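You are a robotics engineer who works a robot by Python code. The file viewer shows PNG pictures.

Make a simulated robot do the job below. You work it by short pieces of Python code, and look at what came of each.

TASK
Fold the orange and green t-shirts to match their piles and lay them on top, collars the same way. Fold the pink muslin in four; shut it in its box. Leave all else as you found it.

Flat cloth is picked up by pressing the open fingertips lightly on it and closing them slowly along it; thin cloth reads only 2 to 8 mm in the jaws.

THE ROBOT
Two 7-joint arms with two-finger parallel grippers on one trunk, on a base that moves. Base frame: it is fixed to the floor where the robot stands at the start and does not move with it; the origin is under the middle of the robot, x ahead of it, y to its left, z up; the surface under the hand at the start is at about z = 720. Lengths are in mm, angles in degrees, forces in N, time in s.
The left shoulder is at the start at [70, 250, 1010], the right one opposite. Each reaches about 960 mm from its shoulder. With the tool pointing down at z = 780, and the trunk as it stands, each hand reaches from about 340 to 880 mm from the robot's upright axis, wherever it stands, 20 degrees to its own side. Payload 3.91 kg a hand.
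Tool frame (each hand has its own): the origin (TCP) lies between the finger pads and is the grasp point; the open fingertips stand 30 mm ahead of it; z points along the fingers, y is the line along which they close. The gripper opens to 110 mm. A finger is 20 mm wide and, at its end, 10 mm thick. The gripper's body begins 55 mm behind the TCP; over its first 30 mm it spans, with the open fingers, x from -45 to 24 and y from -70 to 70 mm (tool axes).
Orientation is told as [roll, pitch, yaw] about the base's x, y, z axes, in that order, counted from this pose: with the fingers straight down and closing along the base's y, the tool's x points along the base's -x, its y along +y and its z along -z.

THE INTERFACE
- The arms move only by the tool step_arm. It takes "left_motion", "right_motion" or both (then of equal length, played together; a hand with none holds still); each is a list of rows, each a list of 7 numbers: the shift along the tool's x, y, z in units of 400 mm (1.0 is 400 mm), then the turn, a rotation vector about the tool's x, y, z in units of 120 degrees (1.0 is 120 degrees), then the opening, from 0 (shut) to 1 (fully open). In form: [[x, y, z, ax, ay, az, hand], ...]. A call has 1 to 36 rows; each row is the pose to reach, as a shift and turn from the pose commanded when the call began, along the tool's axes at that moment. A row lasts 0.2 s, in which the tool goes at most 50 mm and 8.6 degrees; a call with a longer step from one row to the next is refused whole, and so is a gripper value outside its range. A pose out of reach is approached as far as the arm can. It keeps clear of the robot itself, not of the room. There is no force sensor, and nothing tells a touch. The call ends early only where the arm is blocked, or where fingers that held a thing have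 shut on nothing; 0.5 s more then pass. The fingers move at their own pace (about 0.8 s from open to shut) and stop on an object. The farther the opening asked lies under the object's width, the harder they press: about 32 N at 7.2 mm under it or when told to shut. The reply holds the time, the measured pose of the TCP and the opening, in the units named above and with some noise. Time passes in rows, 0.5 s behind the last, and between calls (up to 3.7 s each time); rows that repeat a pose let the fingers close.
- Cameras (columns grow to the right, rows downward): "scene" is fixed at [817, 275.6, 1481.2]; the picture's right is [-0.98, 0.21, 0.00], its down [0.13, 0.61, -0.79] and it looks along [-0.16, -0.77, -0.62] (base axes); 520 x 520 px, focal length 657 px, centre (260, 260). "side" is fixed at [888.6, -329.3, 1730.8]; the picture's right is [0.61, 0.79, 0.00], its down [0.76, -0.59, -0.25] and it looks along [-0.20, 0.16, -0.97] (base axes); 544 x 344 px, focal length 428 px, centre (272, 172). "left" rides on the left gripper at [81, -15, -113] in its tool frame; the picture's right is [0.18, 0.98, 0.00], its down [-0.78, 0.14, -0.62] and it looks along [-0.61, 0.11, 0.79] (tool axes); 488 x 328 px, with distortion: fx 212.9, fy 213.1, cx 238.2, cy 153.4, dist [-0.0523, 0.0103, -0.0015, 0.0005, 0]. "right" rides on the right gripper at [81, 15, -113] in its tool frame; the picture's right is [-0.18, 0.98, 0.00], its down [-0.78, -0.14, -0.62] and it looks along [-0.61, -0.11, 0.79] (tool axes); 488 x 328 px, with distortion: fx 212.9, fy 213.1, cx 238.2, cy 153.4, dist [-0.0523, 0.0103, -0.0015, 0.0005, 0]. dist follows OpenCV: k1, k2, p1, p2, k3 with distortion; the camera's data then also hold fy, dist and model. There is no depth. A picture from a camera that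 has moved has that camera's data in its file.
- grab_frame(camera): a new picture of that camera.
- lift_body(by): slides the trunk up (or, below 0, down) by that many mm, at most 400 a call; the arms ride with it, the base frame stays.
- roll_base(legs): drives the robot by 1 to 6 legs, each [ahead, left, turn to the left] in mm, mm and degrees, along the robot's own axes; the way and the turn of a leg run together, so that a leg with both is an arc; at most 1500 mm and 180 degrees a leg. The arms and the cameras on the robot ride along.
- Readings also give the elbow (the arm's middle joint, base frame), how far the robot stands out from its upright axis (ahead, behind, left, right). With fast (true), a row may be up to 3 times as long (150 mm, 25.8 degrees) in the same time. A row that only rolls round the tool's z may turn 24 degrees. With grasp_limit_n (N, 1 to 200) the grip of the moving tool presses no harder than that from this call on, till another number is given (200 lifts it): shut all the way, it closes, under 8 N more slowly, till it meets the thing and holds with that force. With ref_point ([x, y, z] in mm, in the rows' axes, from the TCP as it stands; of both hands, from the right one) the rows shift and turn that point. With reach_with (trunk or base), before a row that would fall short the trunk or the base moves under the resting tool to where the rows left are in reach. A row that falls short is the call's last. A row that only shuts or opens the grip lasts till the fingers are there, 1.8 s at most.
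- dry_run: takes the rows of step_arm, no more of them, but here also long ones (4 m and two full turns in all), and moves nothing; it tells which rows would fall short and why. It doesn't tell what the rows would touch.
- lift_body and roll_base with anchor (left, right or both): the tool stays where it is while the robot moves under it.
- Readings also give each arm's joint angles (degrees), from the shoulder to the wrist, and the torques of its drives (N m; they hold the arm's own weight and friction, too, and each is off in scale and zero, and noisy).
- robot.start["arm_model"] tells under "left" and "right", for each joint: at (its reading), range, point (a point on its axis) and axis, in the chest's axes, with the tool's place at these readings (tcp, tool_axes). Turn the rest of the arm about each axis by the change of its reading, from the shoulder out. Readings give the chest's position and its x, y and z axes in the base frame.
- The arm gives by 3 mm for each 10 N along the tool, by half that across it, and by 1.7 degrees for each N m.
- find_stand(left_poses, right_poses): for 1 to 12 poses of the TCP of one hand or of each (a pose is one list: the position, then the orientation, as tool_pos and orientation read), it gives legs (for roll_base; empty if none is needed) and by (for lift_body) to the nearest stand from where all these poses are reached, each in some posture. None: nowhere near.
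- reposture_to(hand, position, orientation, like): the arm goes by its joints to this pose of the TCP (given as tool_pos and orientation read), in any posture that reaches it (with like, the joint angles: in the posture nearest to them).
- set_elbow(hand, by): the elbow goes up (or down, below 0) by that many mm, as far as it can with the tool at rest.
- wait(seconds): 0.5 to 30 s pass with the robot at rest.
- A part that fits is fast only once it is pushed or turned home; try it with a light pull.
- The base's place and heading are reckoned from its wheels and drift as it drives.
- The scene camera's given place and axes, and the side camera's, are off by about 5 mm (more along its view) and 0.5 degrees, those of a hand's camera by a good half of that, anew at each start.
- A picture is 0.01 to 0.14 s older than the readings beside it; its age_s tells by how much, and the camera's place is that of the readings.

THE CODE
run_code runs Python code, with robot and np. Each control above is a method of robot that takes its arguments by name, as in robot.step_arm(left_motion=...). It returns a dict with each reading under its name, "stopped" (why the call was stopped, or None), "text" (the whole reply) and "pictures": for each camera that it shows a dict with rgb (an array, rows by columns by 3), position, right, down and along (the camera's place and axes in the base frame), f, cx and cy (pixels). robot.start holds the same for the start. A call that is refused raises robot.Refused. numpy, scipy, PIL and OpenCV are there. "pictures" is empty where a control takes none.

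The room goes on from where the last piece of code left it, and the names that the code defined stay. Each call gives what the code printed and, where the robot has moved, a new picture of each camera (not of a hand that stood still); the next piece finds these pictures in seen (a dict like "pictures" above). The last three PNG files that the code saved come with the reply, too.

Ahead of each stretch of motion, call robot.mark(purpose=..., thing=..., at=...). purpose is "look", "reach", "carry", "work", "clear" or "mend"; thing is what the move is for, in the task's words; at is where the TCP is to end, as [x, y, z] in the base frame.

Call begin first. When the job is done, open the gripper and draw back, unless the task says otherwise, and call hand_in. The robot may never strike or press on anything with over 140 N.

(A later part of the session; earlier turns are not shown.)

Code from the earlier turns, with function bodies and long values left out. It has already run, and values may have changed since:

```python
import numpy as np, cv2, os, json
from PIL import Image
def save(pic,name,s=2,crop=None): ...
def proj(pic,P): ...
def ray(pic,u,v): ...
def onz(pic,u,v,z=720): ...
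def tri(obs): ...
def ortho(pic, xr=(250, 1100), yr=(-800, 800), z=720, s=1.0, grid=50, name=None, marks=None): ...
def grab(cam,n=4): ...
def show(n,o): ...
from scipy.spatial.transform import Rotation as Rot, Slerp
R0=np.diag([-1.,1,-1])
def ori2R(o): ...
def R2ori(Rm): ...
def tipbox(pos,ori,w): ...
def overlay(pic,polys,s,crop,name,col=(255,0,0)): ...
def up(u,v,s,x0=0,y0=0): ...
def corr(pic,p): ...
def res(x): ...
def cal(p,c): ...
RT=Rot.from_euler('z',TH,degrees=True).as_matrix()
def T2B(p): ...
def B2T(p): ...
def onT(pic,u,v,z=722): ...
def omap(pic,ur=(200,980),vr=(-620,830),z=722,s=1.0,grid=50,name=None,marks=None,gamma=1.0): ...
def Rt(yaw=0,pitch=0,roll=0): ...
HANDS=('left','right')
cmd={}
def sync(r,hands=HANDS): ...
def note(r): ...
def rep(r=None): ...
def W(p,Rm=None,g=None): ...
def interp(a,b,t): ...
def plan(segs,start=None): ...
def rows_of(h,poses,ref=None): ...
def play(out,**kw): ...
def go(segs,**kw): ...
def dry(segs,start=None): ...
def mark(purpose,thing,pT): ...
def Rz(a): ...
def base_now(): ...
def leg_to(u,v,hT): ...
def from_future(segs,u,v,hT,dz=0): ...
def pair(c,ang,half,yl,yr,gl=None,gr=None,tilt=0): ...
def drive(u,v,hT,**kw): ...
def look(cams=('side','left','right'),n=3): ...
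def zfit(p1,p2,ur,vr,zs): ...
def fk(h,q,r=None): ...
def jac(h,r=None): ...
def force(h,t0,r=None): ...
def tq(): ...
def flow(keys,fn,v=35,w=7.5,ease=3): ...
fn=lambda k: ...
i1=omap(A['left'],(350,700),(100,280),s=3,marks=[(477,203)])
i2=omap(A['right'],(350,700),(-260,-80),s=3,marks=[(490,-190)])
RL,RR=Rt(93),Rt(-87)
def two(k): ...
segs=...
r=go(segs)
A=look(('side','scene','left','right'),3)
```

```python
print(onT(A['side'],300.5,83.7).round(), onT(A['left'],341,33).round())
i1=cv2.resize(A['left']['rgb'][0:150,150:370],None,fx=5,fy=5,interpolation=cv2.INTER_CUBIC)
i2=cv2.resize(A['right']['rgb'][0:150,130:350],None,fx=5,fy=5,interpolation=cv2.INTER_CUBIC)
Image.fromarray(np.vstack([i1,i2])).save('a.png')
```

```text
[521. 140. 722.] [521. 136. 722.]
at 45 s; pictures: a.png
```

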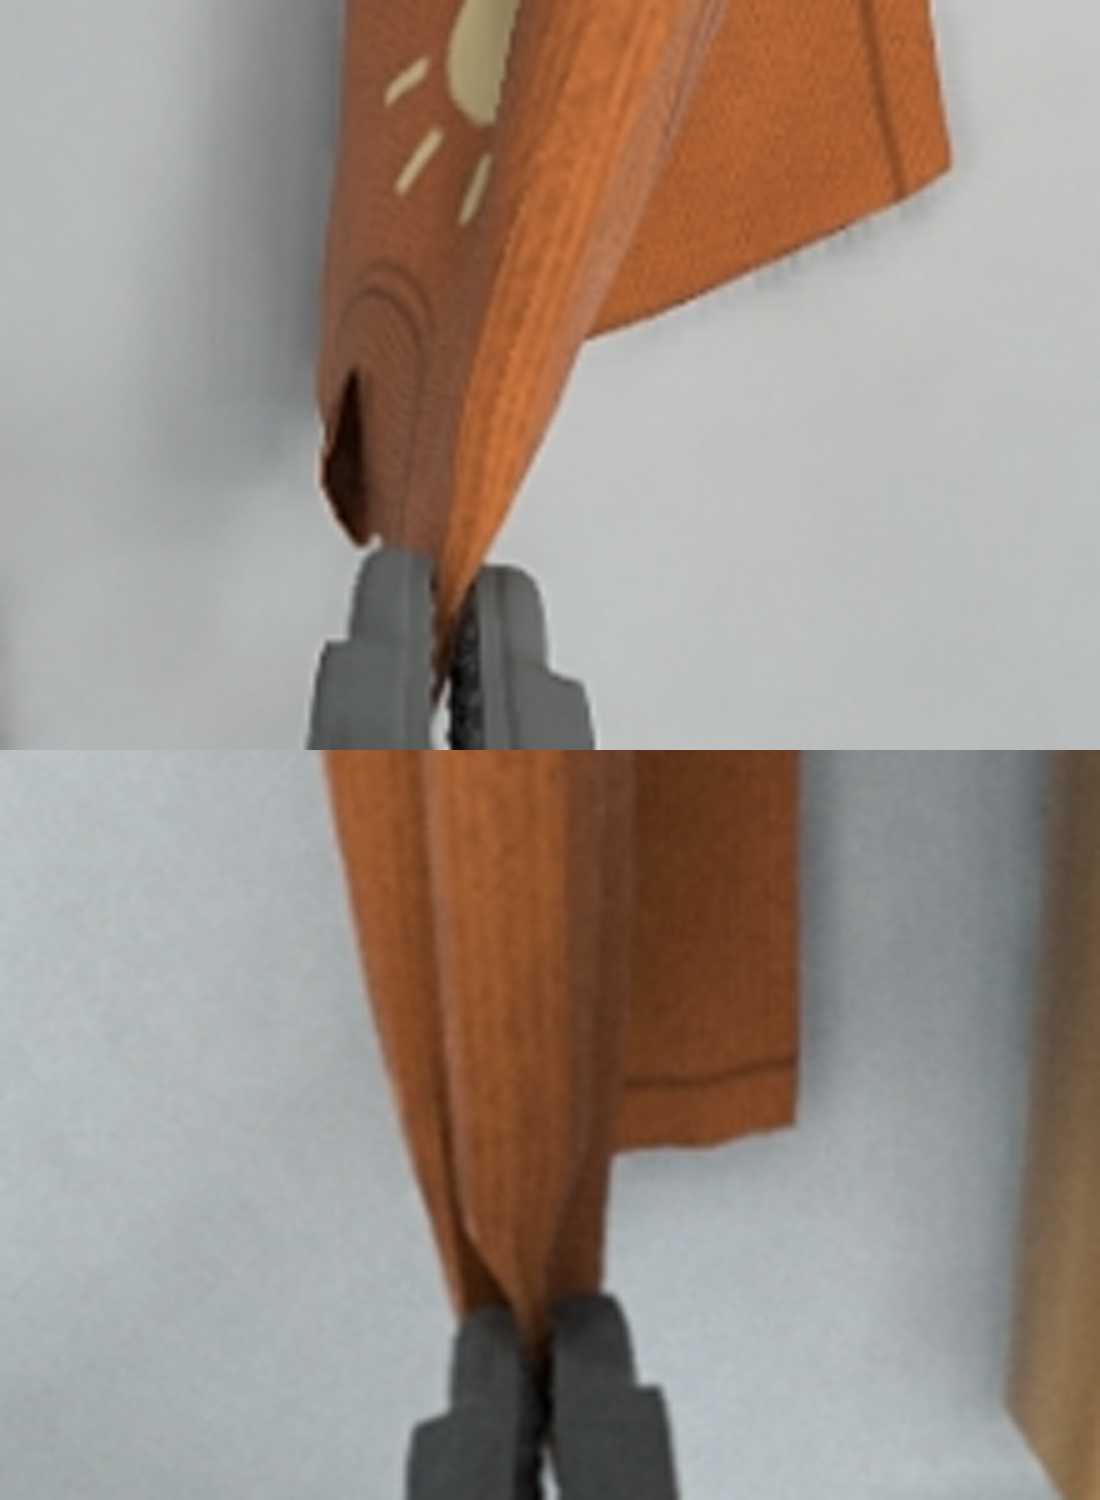

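```python
segs=flow([[645,205,922,615,-168,858],[612,205,898,594,-169,843],[556,205,836,556,-173,803],[505,204,777,521,-175,772],[493,204,763,513,-175,765]],two,v=22)
r=go(segs)
A=look(('side','scene','left','right'),3)
_=omap(A['side'],(380,720),(-300,330),s=2,z=728,name='a.png')
```

```text
left T [492.5 202.8 763.2] rpy [-0.3  0.2 92.9] w 4.6 err [-0.5 -1.2  0.2] q [109, 52, -123, 114, -86, 69, -19] elb [ 339.  518. 1084.]
right T [ 512.6 -175.4  765.5] rpy [  0.2   0.  -86.9] w 3.5 err [-0.4 -0.4  0.5] q [94, 27, -103, 92, -87, 78, -40] elb [ 276. -456. 1030.]
 t 48.7 stopped None base [-68.5, 44.9, -22.5] chest z 1009.6
at 49 s; pictures: scene, right, left, side, a.png
```

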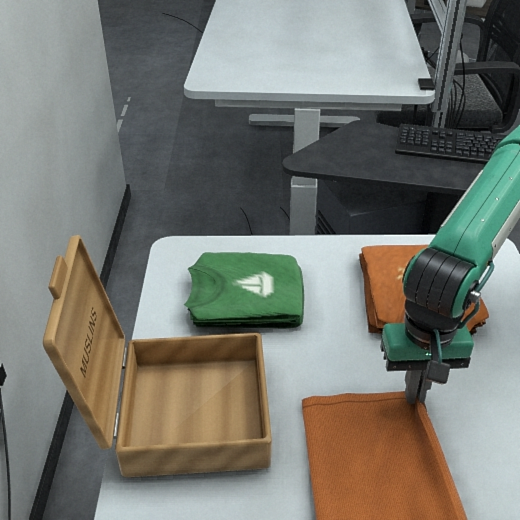

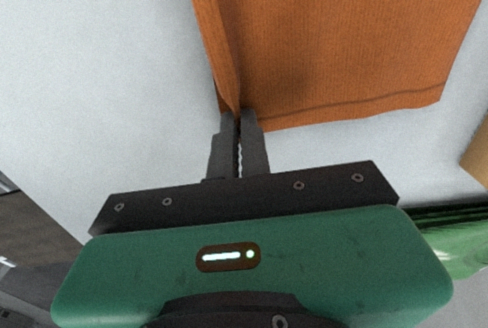

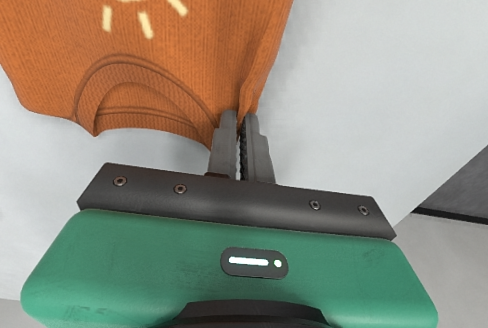

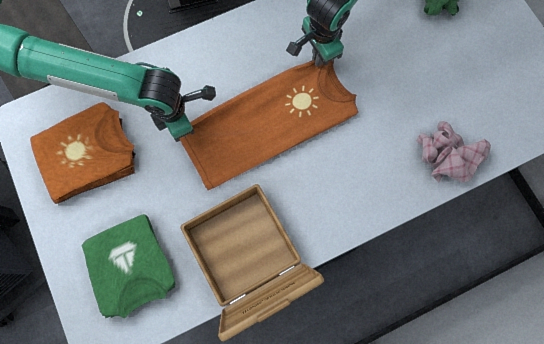

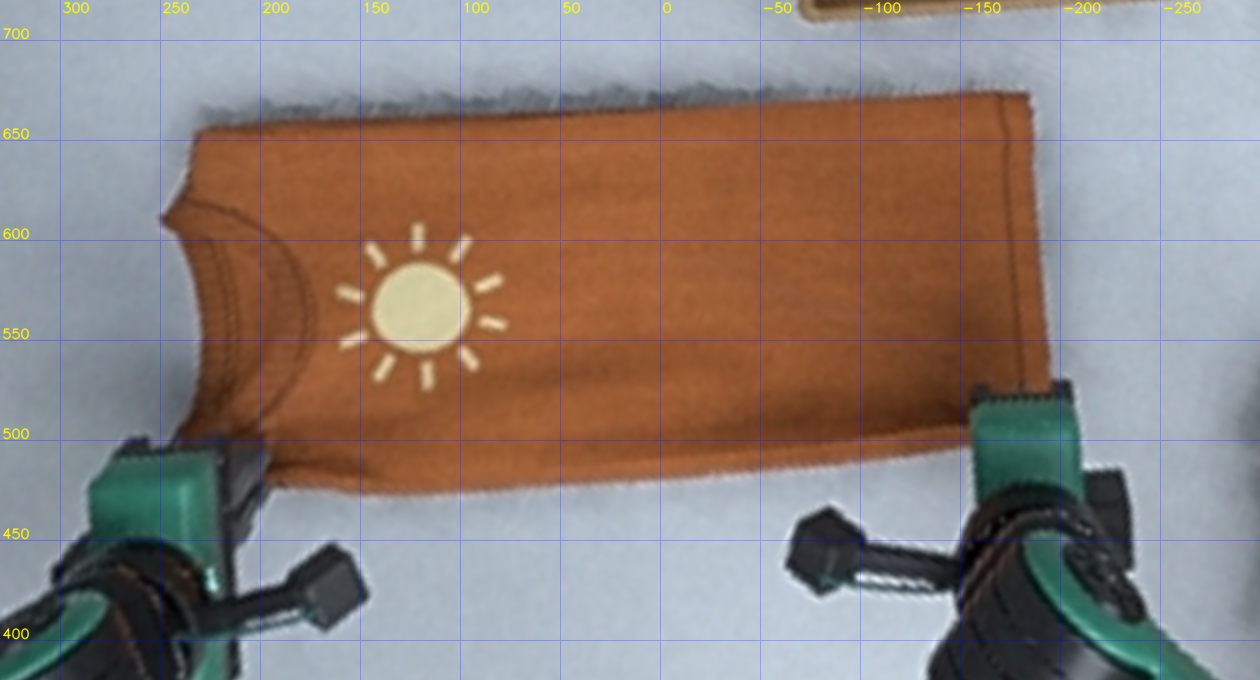

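```python
def ridge(c,ang,half,tilt,yl=180,yr=-180,g=None,lean=0):
    """two hands on a ridge along table direction ang (left hand at +), c = middle between the FINGERTIPS; wrists lean apart by tilt"""
    d=Rz(ang)@np.array([1.,0,0]); out={}
    for h,sg,y in (('left',1,yl),('right',-1,yr)):
        Rm=RT@Rz(ang)@Rot.from_euler('x',lean,degrees=True).as_matrix()@Rot.from_euler('y',sg*tilt,degrees=True).as_matrix()@Rz(y)@R0
        tip=T2B(np.array(c,float)+sg*half*d)
        out[h]=(tip-30*Rm[:,2],Rm,g)
    return out
rel=[{'left':W([470,204,800],RL,38),'right':W([490,-175,800],RR,38)}]
app=[{'left':W([600,150,830],Rt(135),50),'right':W([480,-90,830],Rt(-135),50)},ridge([575,21,770],2.5,73,10),ridge([575,21,725],2.5,73,10)]
car=[ridge([575,21,1000],2.5,73,10),ridge([460,-280,1000],0,73,10),ridge([460,-505,770],0,73,10)]
for bp in [(-76,30,-10.4),(-40,20,-35),(-40,20,-45),(-20,10,-45),(-40,20,-55)]:
    print(bp); dry(from_future(app+car,*bp))
```

```text
(-76, 30, -10.4)
36 rows: left hand would fall short: row 27, 28, 29, 30, 31, 32, 33, 34, 35, 36 (row 27: the arm would meet the robot's body; short by 13.0 mm and 0.0 degrees; no clear posture reaches the last pose from here; it does with the base 212.0 mm ahead and -212.0 to the left and the trunk moved by 150.0; with reach_with the robot looks for a place from which the rows are in reach)
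(-40, 20, -35)
39 rows: left hand would fall short: row 35, 36 (row 35: the arm is stretched; short by 10.0 mm and 0.0 degrees; no clear posture reaches the last pose from here; it does with the base 71.0 mm ahead and -71.0 to the left; it does with the tool turned by [-16.0, -25.0, 4.0] degrees about the base axes; with reach_with the robot looks for a place from which the rows are in reach)
(-40, 20, -45)
40 rows: right hand would fall short: row 11, 12, 13, 14, 15, 16, 17, 18, 19, 20, 21, 22, 23 (row 11: joint 2 at its end (1 is at the shoulder); short by 18.0 mm and 6.0 degrees; another posture of the arm reaches the last pose; with reach_with the robot looks for a place from which the rows are in reach)
(-20, 10, -45)
40 rows: right hand would fall short: row 11, 12, 13, 14, 15, 16, 17, 18, 19, 20, 21, 22, 23 (row 11: joint 2 at its end (1 is at the shoulder); short by 6.0 mm and 2.0 degrees; another posture of the arm reaches the last pose; with reach_with the robot looks for a place from which the rows are in reach)
(-40, 20, -55)
42 rows: left hand would fall short: row 34, 35, 36 (row 34: joint 1, 2 at its end (1 is at the shoulder); short by 60.0 mm and 0.0 degrees; another posture of the arm reaches the last pose; with reach_with the robot looks for a place from which the rows are in reach)
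right hand would fall short: row 10, 11, 12, 13, 14, 15, 16, 17, 18, 19, 20, 21, 22, 23, 24, 25 (row 10: joint 2 at its end (1 is at the shoulder); short by 71.0 mm and 0.0 degrees; another posture of the arm reaches the last pose; with reach_with the robot looks for a place from which the rows are in reach)
at 49 s; pictures: scene, side
```

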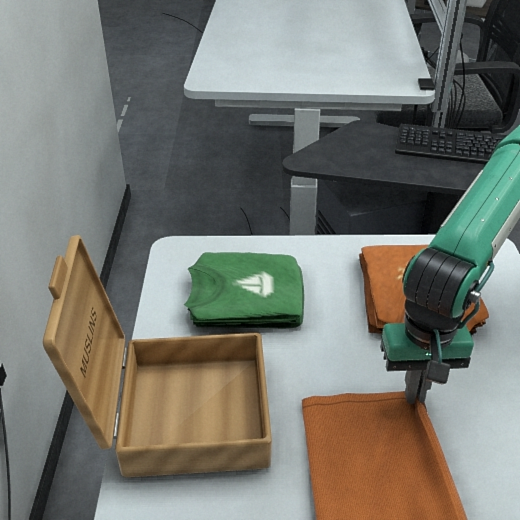

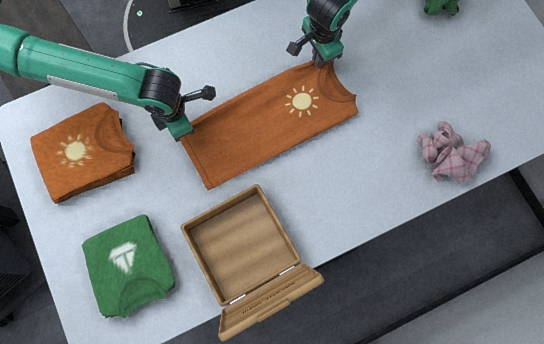

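```python
mark('clear','orange t-shirt',[480,203,798])
def two_g(l,r_,g): return {'left':W(l,RL,g),'right':W(r_,RR,g)}
r=go([two_g([488,204,764],[508,-175,766],16),two_g([482,204,768],[502,-175,770],26),two_g([477,204,780],[497,-175,782],32),two_g([482,202,802],[497,-173,804],38)])
mark('reach','orange t-shirt',[648,24,756])
segs=[{'left':W([590,140,830],Rt(135),50),'right':W([488,-90,830],Rt(-135),50)},ridge([575,21,785],2.5,73,10,g=50)]
r=go(segs)
A=look(('side','scene','left','right'),3)
_=omap(A['side'],(380,720),(-300,330),s=2,z=728,name='a.png')
i1=omap(A['left'],(440,720),(-210,260),s=2.5,z=728,marks=[(648,24),(503,18)])
i2=omap(A['right'],(440,720),(-210,260),s=2.5,z=728,marks=[(648,24),(503,18)])
Image.fromarray(np.vstack([i1,i2])).save('b.png')
```

```text
left T [480.7 201.2 802.7] rpy [-0.2  0.3 92.9] w 37.5 err [-1.3 -0.8  0.7] q [112, 54, -120, 116, -83, 73, -18] elb [ 328.  527. 1096.]
right T [ 496.5 -173.4  805.2] rpy [  0.2  -0.1 -86.8] w 37.5 err [-0.5 -0.4  1.2] q [97, 28, -101, 95, -85, 81, -38] elb [ 268. -463. 1050.]
 t 50.0 stopped None base [-68.5, 45.0, -22.5] chest z 1009.5
left T [652.9  23.3 814.9] rpy [-1.000e-01 -1.000e+01 -1.773e+02] w 49.7 err [-0.2 -1.2  0.4] q [103, 16, -118, 60, -59, 82, 50] elb [ 430.  286. 1088.]
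right T [496.2  17.1 815.8] rpy [ 1.000e-01  1.030e+01 -1.775e+02] w 50.6 err [-0.7 -0.5  1.3] q [100, 6, -103, 92, -90, 75, 72] elb [ 329. -324. 1077.]
 t 52.8 stopped None base [-68.5, 44.9, -22.4] chest z 1009.9
at 53 s; pictures: scene, right, left, side, a.png, b.png
```

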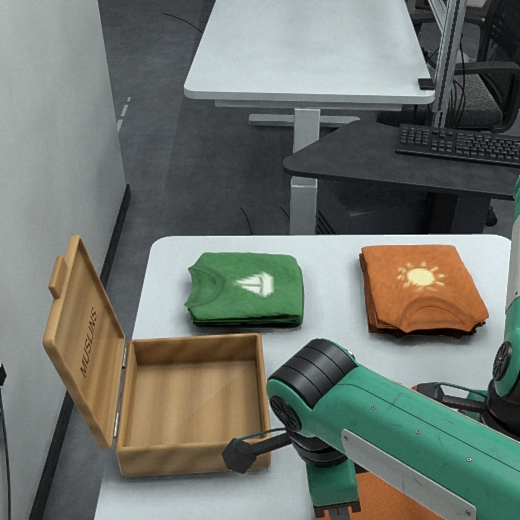

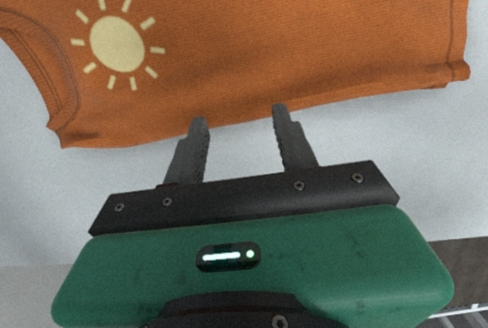

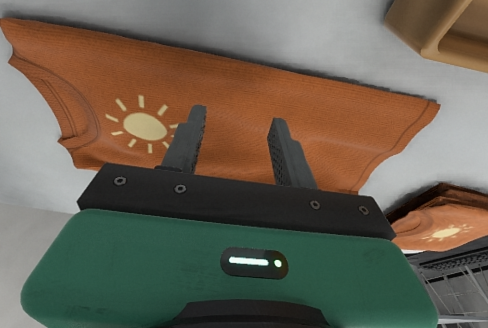

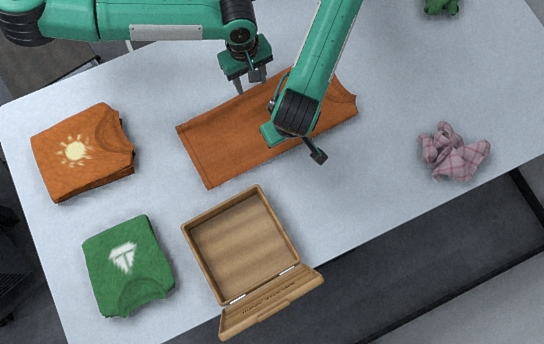

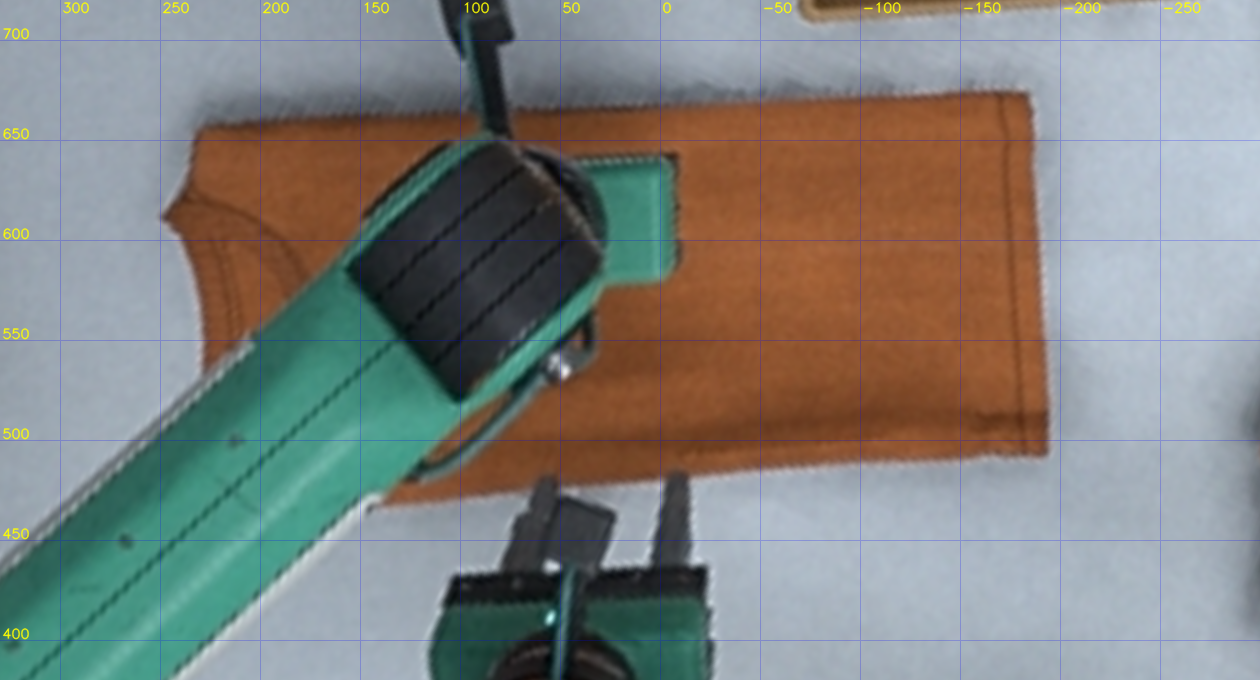

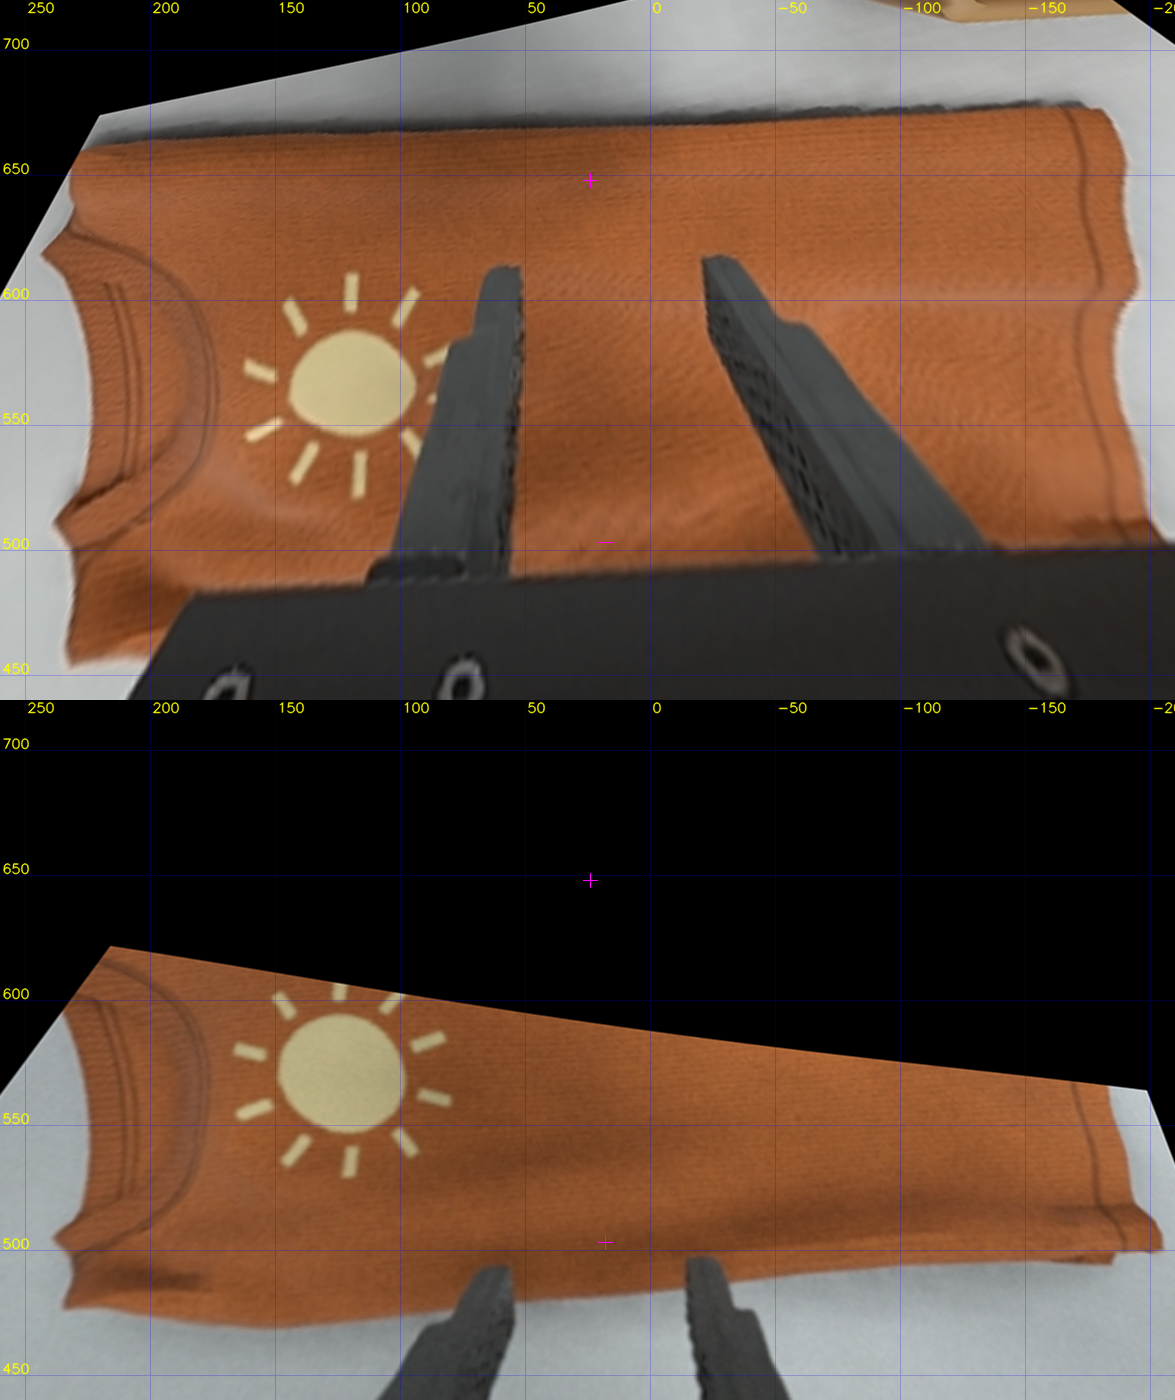

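```python
r=go([ridge([576,21,742],2.5,71,10,g=52)|{'v':22},ridge([576,21,721.5],2.5,71,10,g=52)|{'v':7},{'n':1}])
if all(r[h+'_tool_pos'][2]-cmd[h][0][2]>1.8 for h in HANDS):
    r=go([ridge([576,21,721.7],2.5,71,10,g=0)|{'n':10},{'n':2}])
```

```text
left T [652.   23.4 754.6] rpy [-1.000e-01 -1.000e+01 -1.774e+02] w 49.7 err [-0.1 -1.   3.6] q [98, 15, -119, 59, -61, 78, 50] elb [ 436.  280. 1055.]
right T [498.7  17.2 755.3] rpy [-1.000e-01  1.040e+01 -1.774e+02] w 50.4 err [-1.1 -0.5  4.3] q [96, 5, -107, 90, -94, 70, 73] elb [ 335. -318. 1046.]
 t 54.1 stopped None base [-68.5, 45.0, -22.4] chest z 1010.9
left T [652.   23.2 754.8] rpy [   0.3   -9.6 -177.4] w 7.4 err [-0.1 -1.2  3.6] q [98, 16, -119, 60, -62, 77, 50] elb [ 436.  282. 1055.]
right T [498.5  16.8 755.5] rpy [  -0.3   10.3 -177.5] w 7.6 err [-1.4 -0.9  4.3] q [96, 5, -107, 90, -94, 70, 73] elb [ 336. -319. 1046.]
 t 63.5 stopped None base [-68.5, 44.9, -22.5] chest z 1010.6
at 64 s; pictures: scene, right, left, side
```

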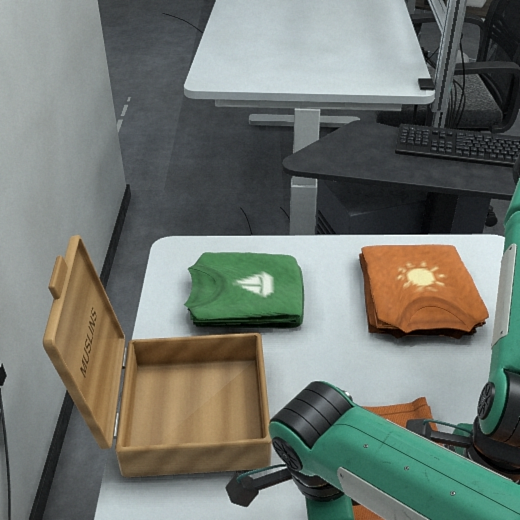

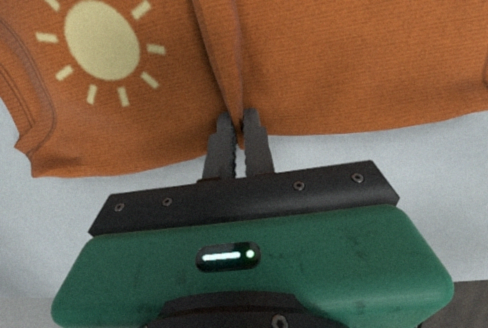

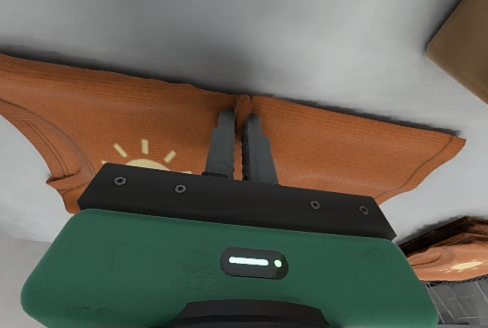

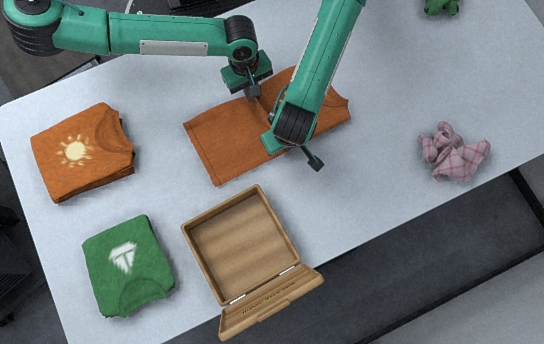

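```python
mark('carry','orange t-shirt',[535,-500,795])
fr=lambda k: ridge(k[:3],k[3],k[4],10)
r=go(flow([[576,21,721.7,2.5,71],[576,21,760,2.5,71.5],[570,15,985,2.5,72]],fr,v=28))
A=look(('side','scene','left','right'),3)
save(A['side'],'a.png',4,(150,0,400,200))
i1=cv2.resize(A['left']['rgb'][0:170,110:370],None,fx=4,fy=4,interpolation=cv2.INTER_CUBIC)
i2=cv2.resize(A['right']['rgb'][0:170,110:370],None,fx=4,fy=4,interpolation=cv2.INTER_CUBIC)
Image.fromarray(np.vstack([i1,i2])).save('b.png')
```

```text
left T [ 646.3   17.6 1015.5] rpy [   0.    -9.7 -177.3] w 6.9 err [-0.9 -0.8  1. ] q [116, 14, -112, 53, -54, 100, 49] elb [ 403.  272. 1175.]
right T [ 491.8   10.5 1015.2] rpy [   0.2   10.2 -177.4] w 6.9 err [-1.1 -1.2  0.7] q [114, 7, -91, 86, -76, 89, 66] elb [ 299. -326. 1175.]
 t 66.6 stopped None base [-68.5, 45.0, -22.5] chest z 1009.7
at 69 s; pictures: scene, right, left, side, a.png, b.png
```

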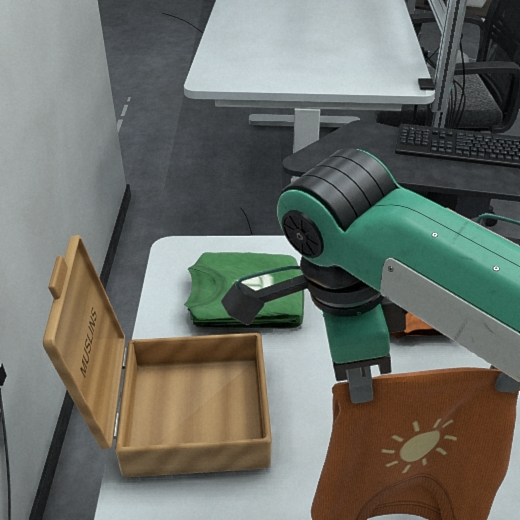

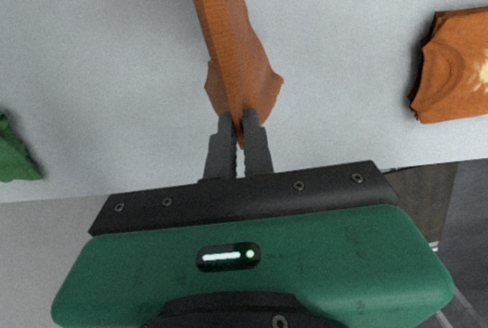

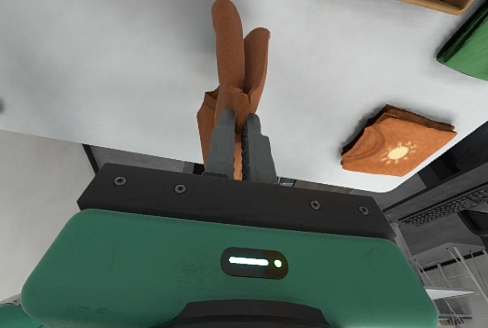

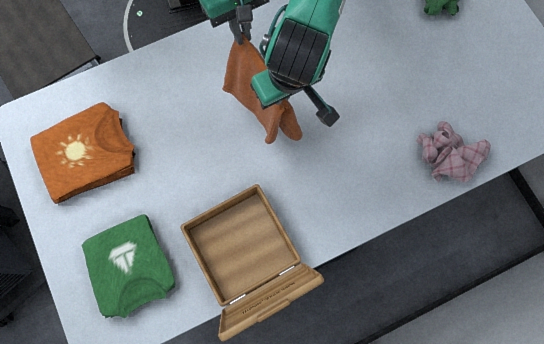

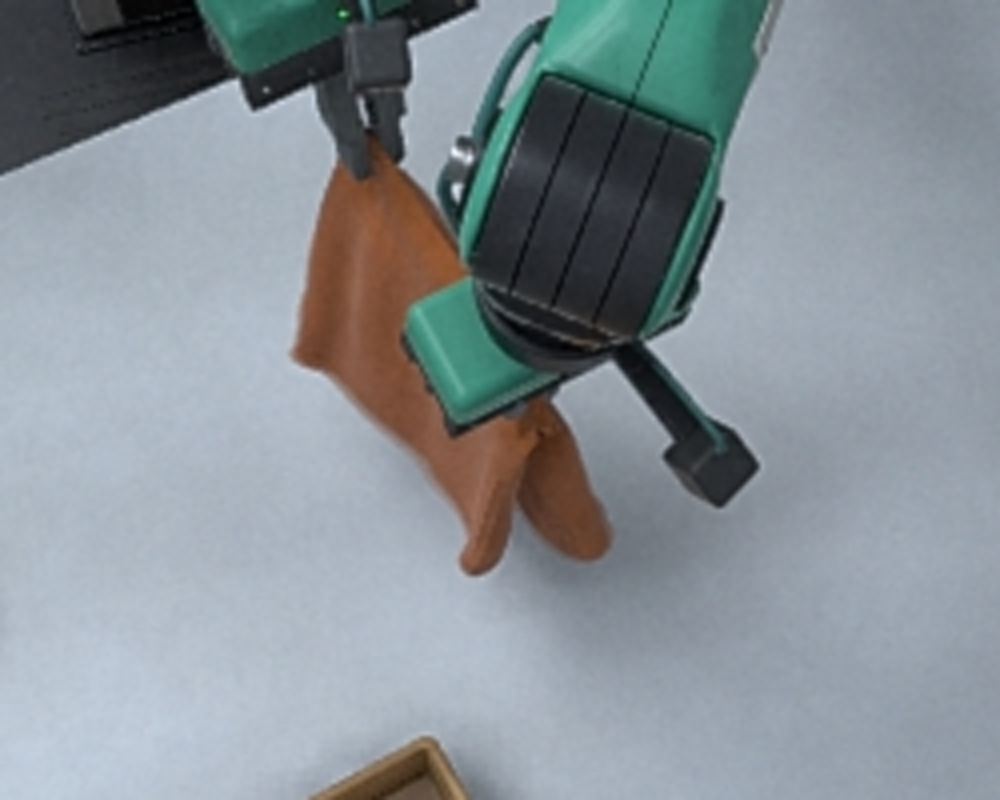

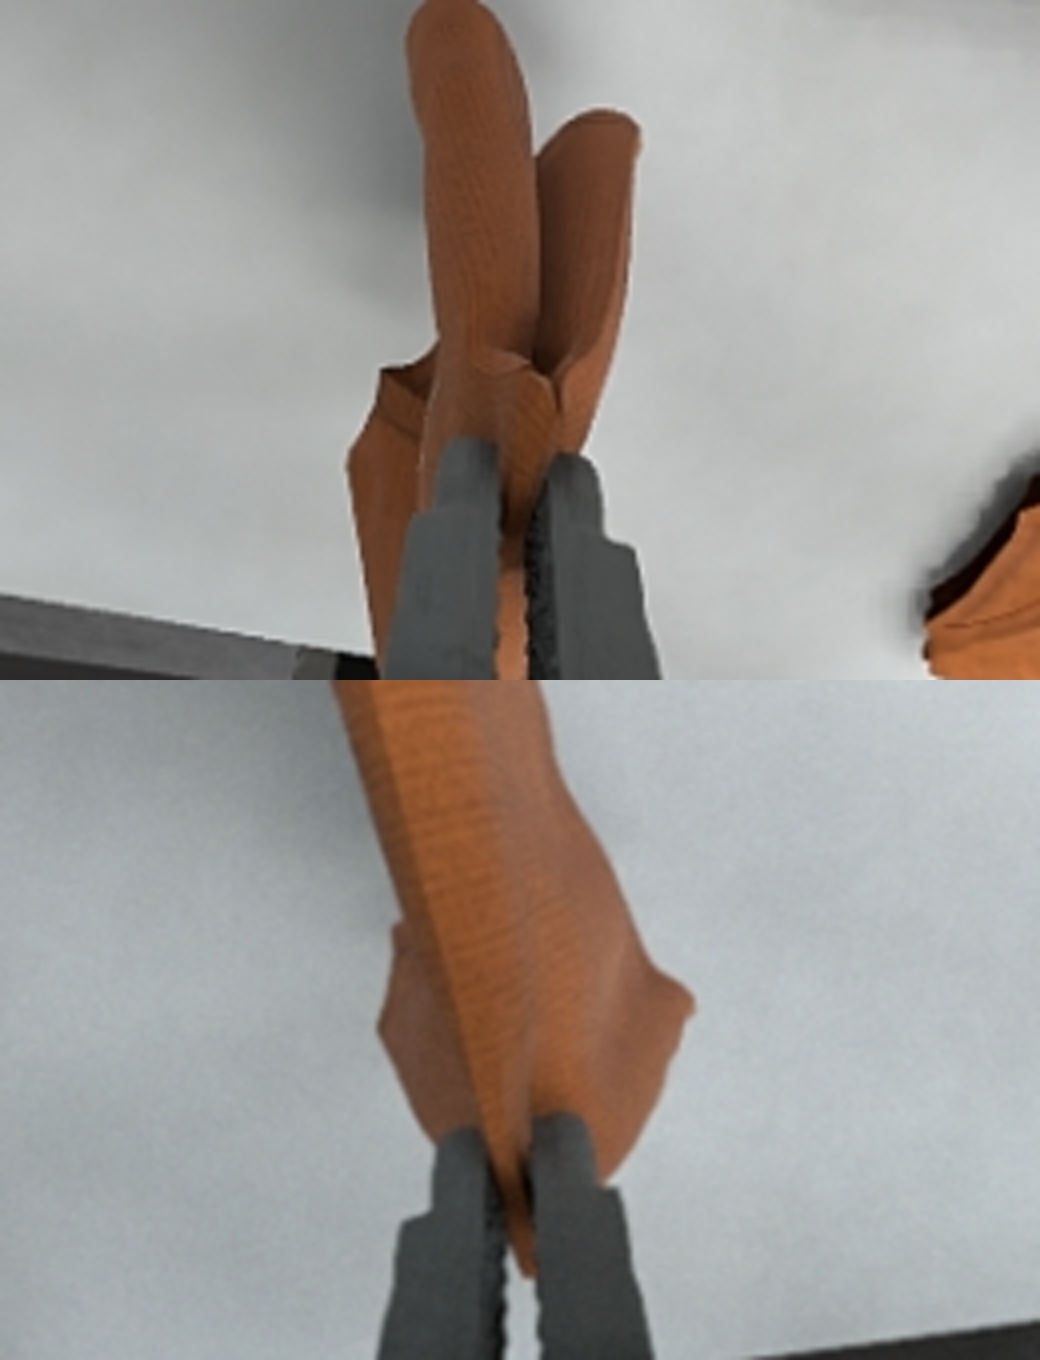

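```python
def vmap(pic,p0,d,ar,zr,s=2,name=None,grid=50,gamma=1):
    """picture of the vertical plane through table point p0 along direction d; a grows to the right"""
    H=int((zr[1]-zr[0])*s); Wd=int((ar[1]-ar[0])*s)
    Z=zr[1]-np.arange(H)/s; Aa=ar[0]+np.arange(Wd)/s
    ZZ,AA=np.meshgrid(Z,Aa,indexing='ij')
    P=np.stack([p0[0]+AA*d[0],p0[1]+AA*d[1],ZZ],-1)
    uv=np.nan_to_num(proj(pic,T2B(P)),nan=-100).clip(-1000,3000).astype(np.float32)
    src=((pic['rgb']/255.)**gamma*255).astype(np.uint8)
    im=cv2.remap(src,uv[...,0],uv[...,1],cv2.INTER_CUBIC); ov=im.copy()
    for z in range(int(np.ceil(zr[0]/grid)*grid),zr[1]+1,grid): cv2.line(ov,(0,int((zr[1]-z)*s)),(Wd,int((zr[1]-z)*s)),(0,0,255),1)
    for a in range(int(np.ceil(ar[0]/grid)*grid),ar[1]+1,grid): cv2.line(ov,(int((a-ar[0])*s),0),(int((a-ar[0])*s),H),(0,0,255),1)
    im=cv2.addWeighted(ov,0.22,im,0.78,0)
    for z in range(int(np.ceil(zr[0]/grid)*grid),zr[1]+1,grid): cv2.putText(im,str(z),(2,int((zr[1]-z)*s)-2),0,0.45,(255,255,0),1,cv2.LINE_AA)
    for a in range(int(np.ceil(ar[0]/grid)*grid),ar[1]+1,grid): cv2.putText(im,str(a),(int((a-ar[0])*s)+2,12),0,0.45,(255,255,0),1,cv2.LINE_AA)
    if name: Image.fromarray(im).save(name)
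    return im
i1=vmap(A['scene'],(0,30),(1,0),(420,730),(740,1040),s=2.2); i2=vmap(A['side'],(0,0),(1,0),(420,730),(740,1040),s=2.2)
Image.fromarray(np.hstack([i1,i2])).save('a.png')
print(B2T(tri([(A['side'],150+590/4,555/4),(A['left'],110+450/4,0)])[0]).round(), B2T(tri([(A['side'],150+478/4,572/4),(A['left'],110+605/4,112/4)])[0]).round(),B2T(tri([(A['side'],150+293/4,355/4),(A['right'],110+695/4,(1000-680)/4)])[0]).round())
```

```text
[676.  50. 806.] [649.  -8. 780.] [494. -52. 815.]
at 69 s; pictures: a.png
```

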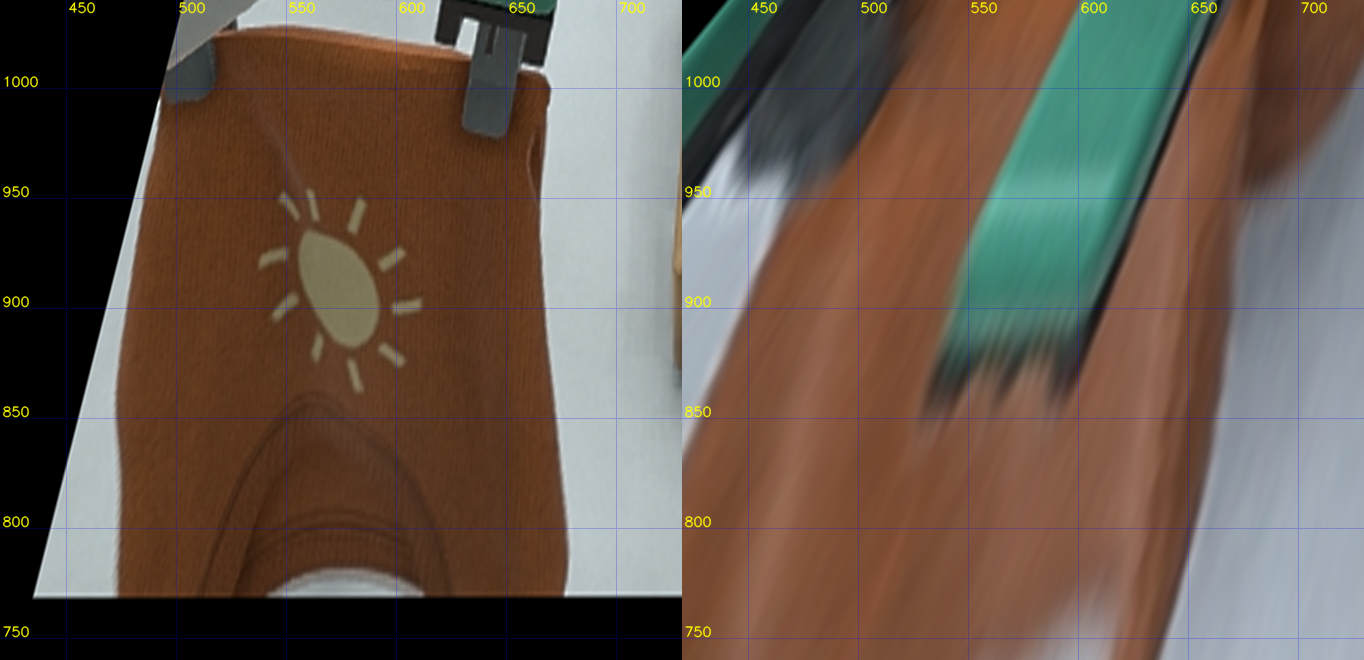

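```python
lay=[ridge([462,-290,1000],0,72,10),ridge([462,-310,955],0,72,10),ridge([462,-505,765],0,72,10),ridge([462,-520,800],0,72,10)]
for bp in [(-25,10,-42),(-25,10,-47)]:
    print(bp); dry(from_future(lay,*bp))
```

```text
(-25, 10, -42)
14 rows: every row is in reach
(-25, 10, -47)
15 rows: every row is in reach
at 69 s; pictures: scene, side
```

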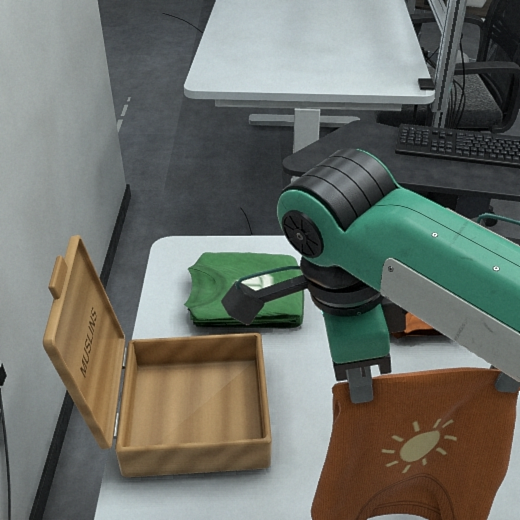

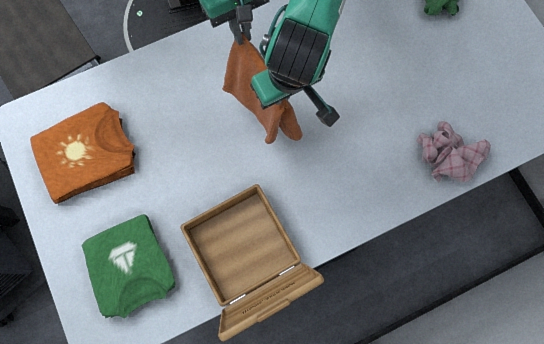

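```python
r=drive(-25,10,-42)
def cur_ridge():
    tl=B2T(cmd['left'][0]+30*cmd['left'][1][:,2]); tr=B2T(cmd['right'][0]+30*cmd['right'][1][:,2])
    d=tl-tr; return [*((tl+tr)/2),np.degrees(np.arctan2(d[1],d[0])),np.linalg.norm(d)/2]
k0=cur_ridge(); print(np.round(k0,1))
if not r['stopped']:
    r=go(flow([k0,[462,-305,990,0,72]],fr,v=20,w=4.5,ease=2))
A=look(('side','scene','left','right'),3)
i1=omap(A['left'],(300,620),(-600,-220),s=2,z=750); i2=omap(A['right'],(300,620),(-600,-220),s=2,z=750)
Image.fromarray(np.hstack([i1,i2])).save('a.png')
```

```text
leg [ 55.5   5.  -31.5]
left T [ 581.1 -382.7 1014.9] rpy [  0.   -9.7 150.8] w 6.9 err [0. 0. 0.] q [116, 14, -112, 53, -54, 100, 49] elb [ 509.  -38. 1175.]
right T [ 446.7 -306.8 1015. ] rpy [ -0.2  10.1 150.7] w 6.7 err [0. 0. 0.] q [114, 7, -91, 86, -76, 89, 65] elb [ 105. -491. 1174.]
 t 70.8 stopped None base [-21.3, 17.6, -54.7] chest z 1010.0
[ 514.  -344.8  985.4  -29.5   72. ]
left T [ 538.9 -303.7 1019.3] rpy [ 1.000e-01 -9.900e+00  1.799e+02] w 6.9 err [-0.3  1.3 -0.2] q [124, 28, -115, 80, -50, 89, 87] elb [ 534.   69. 1207.]
right T [ 384.5 -304.6 1019.5] rpy [  0.   10.2 179.9] w 6.7 err [-0.3  0.4 -0. ] q [112, 16, -86, 98, -74, 89, 42] elb [  61. -533. 1158.]
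 t 73.5 stopped None base [-21.2, 17.7, -54.6] chest z 1009.8
at 74 s; pictures: scene, right, left, side, a.png
```

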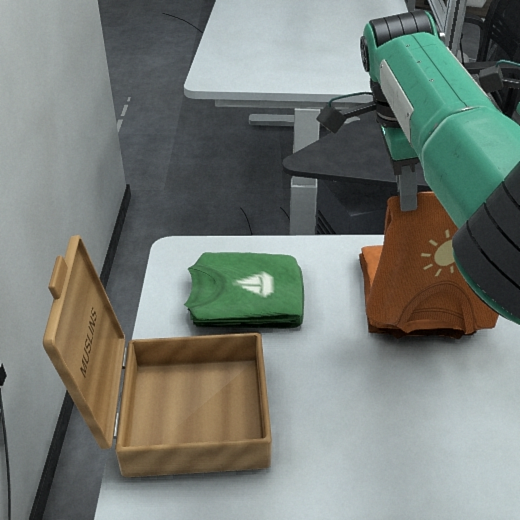

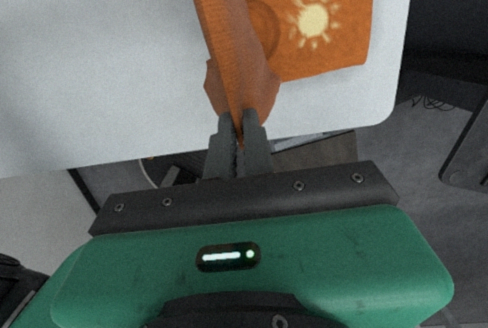

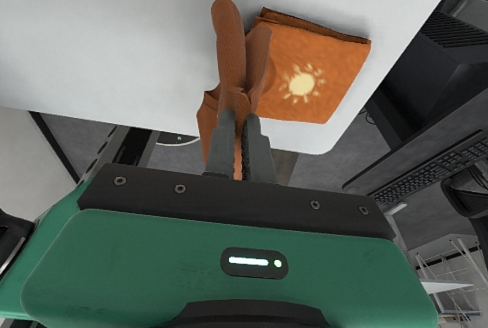

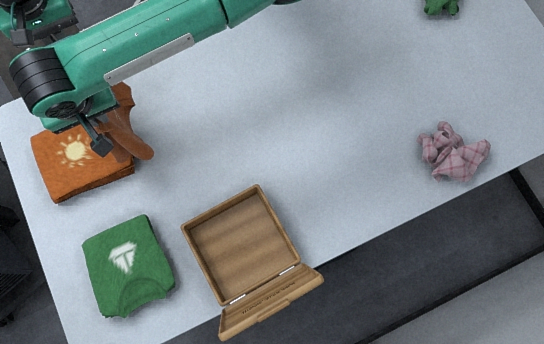

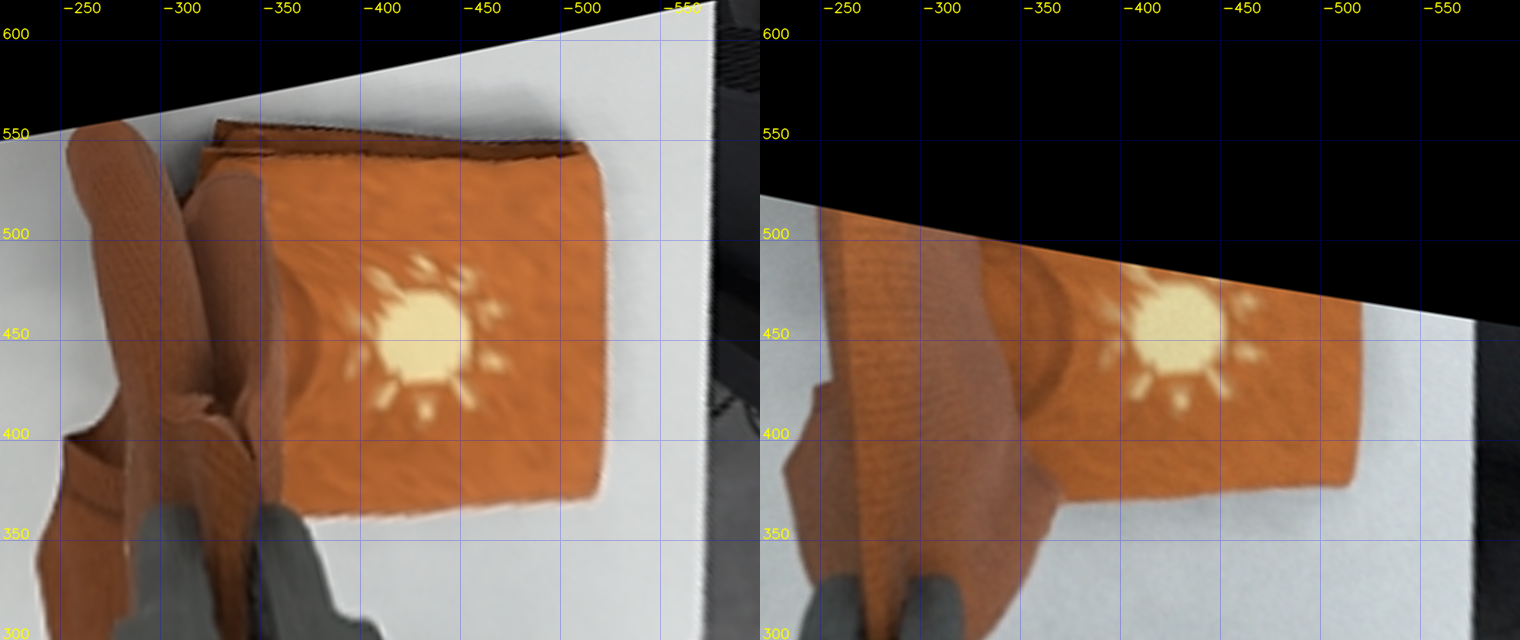

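```python
keys=[[462,-305,990,0,72],[457,-272,962,0,72],[456,-288,936,0,72],[456,-362,899,0,72],[456,-422,848,0,72],[456,-472,798,0,72],[456,-500,773,0,72]]
segs=flow(keys,fr,v=20,ease=2)
r=dry(segs)
if 'every row' in r['text']: r=go(segs)
A=look(('side','scene','left','right'),3)
i1=omap(A['side'],(300,620),(-600,-220),s=2,z=765); i2=omap(A['scene'],(300,620),(-600,-220),s=2,z=765)
i3=omap(A['left'],(300,620),(-600,-220),s=2,z=765); i4=omap(A['right'],(300,620),(-600,-220),s=2,z=765)
Image.fromarray(np.vstack([np.hstack([i1,i2]),np.hstack([i3,i4])])).save('a.png')
```

```text
20 rows: every row is in reach
left T [ 532.  -499.1  804.2] rpy [-1.000e-01 -1.010e+01  1.799e+02] w 7.1 err [-1.2  0.9  1.7] q [97, -2, -116, 38, -55, 82, 76] elb [ 468. -143. 1051.]
right T [ 378.7 -499.2  804.7] rpy [ -0.2  10.3 180. ] w 7.4 err [-0.1  0.8  2.2] q [94, 31, -98, 93, -90, 74, 20] elb [ -12. -600. 1032.]
 t 78.4 stopped None base [-21.2, 17.7, -54.6] chest z 1010.3
at 79 s; pictures: scene, right, left, side, a.png
```

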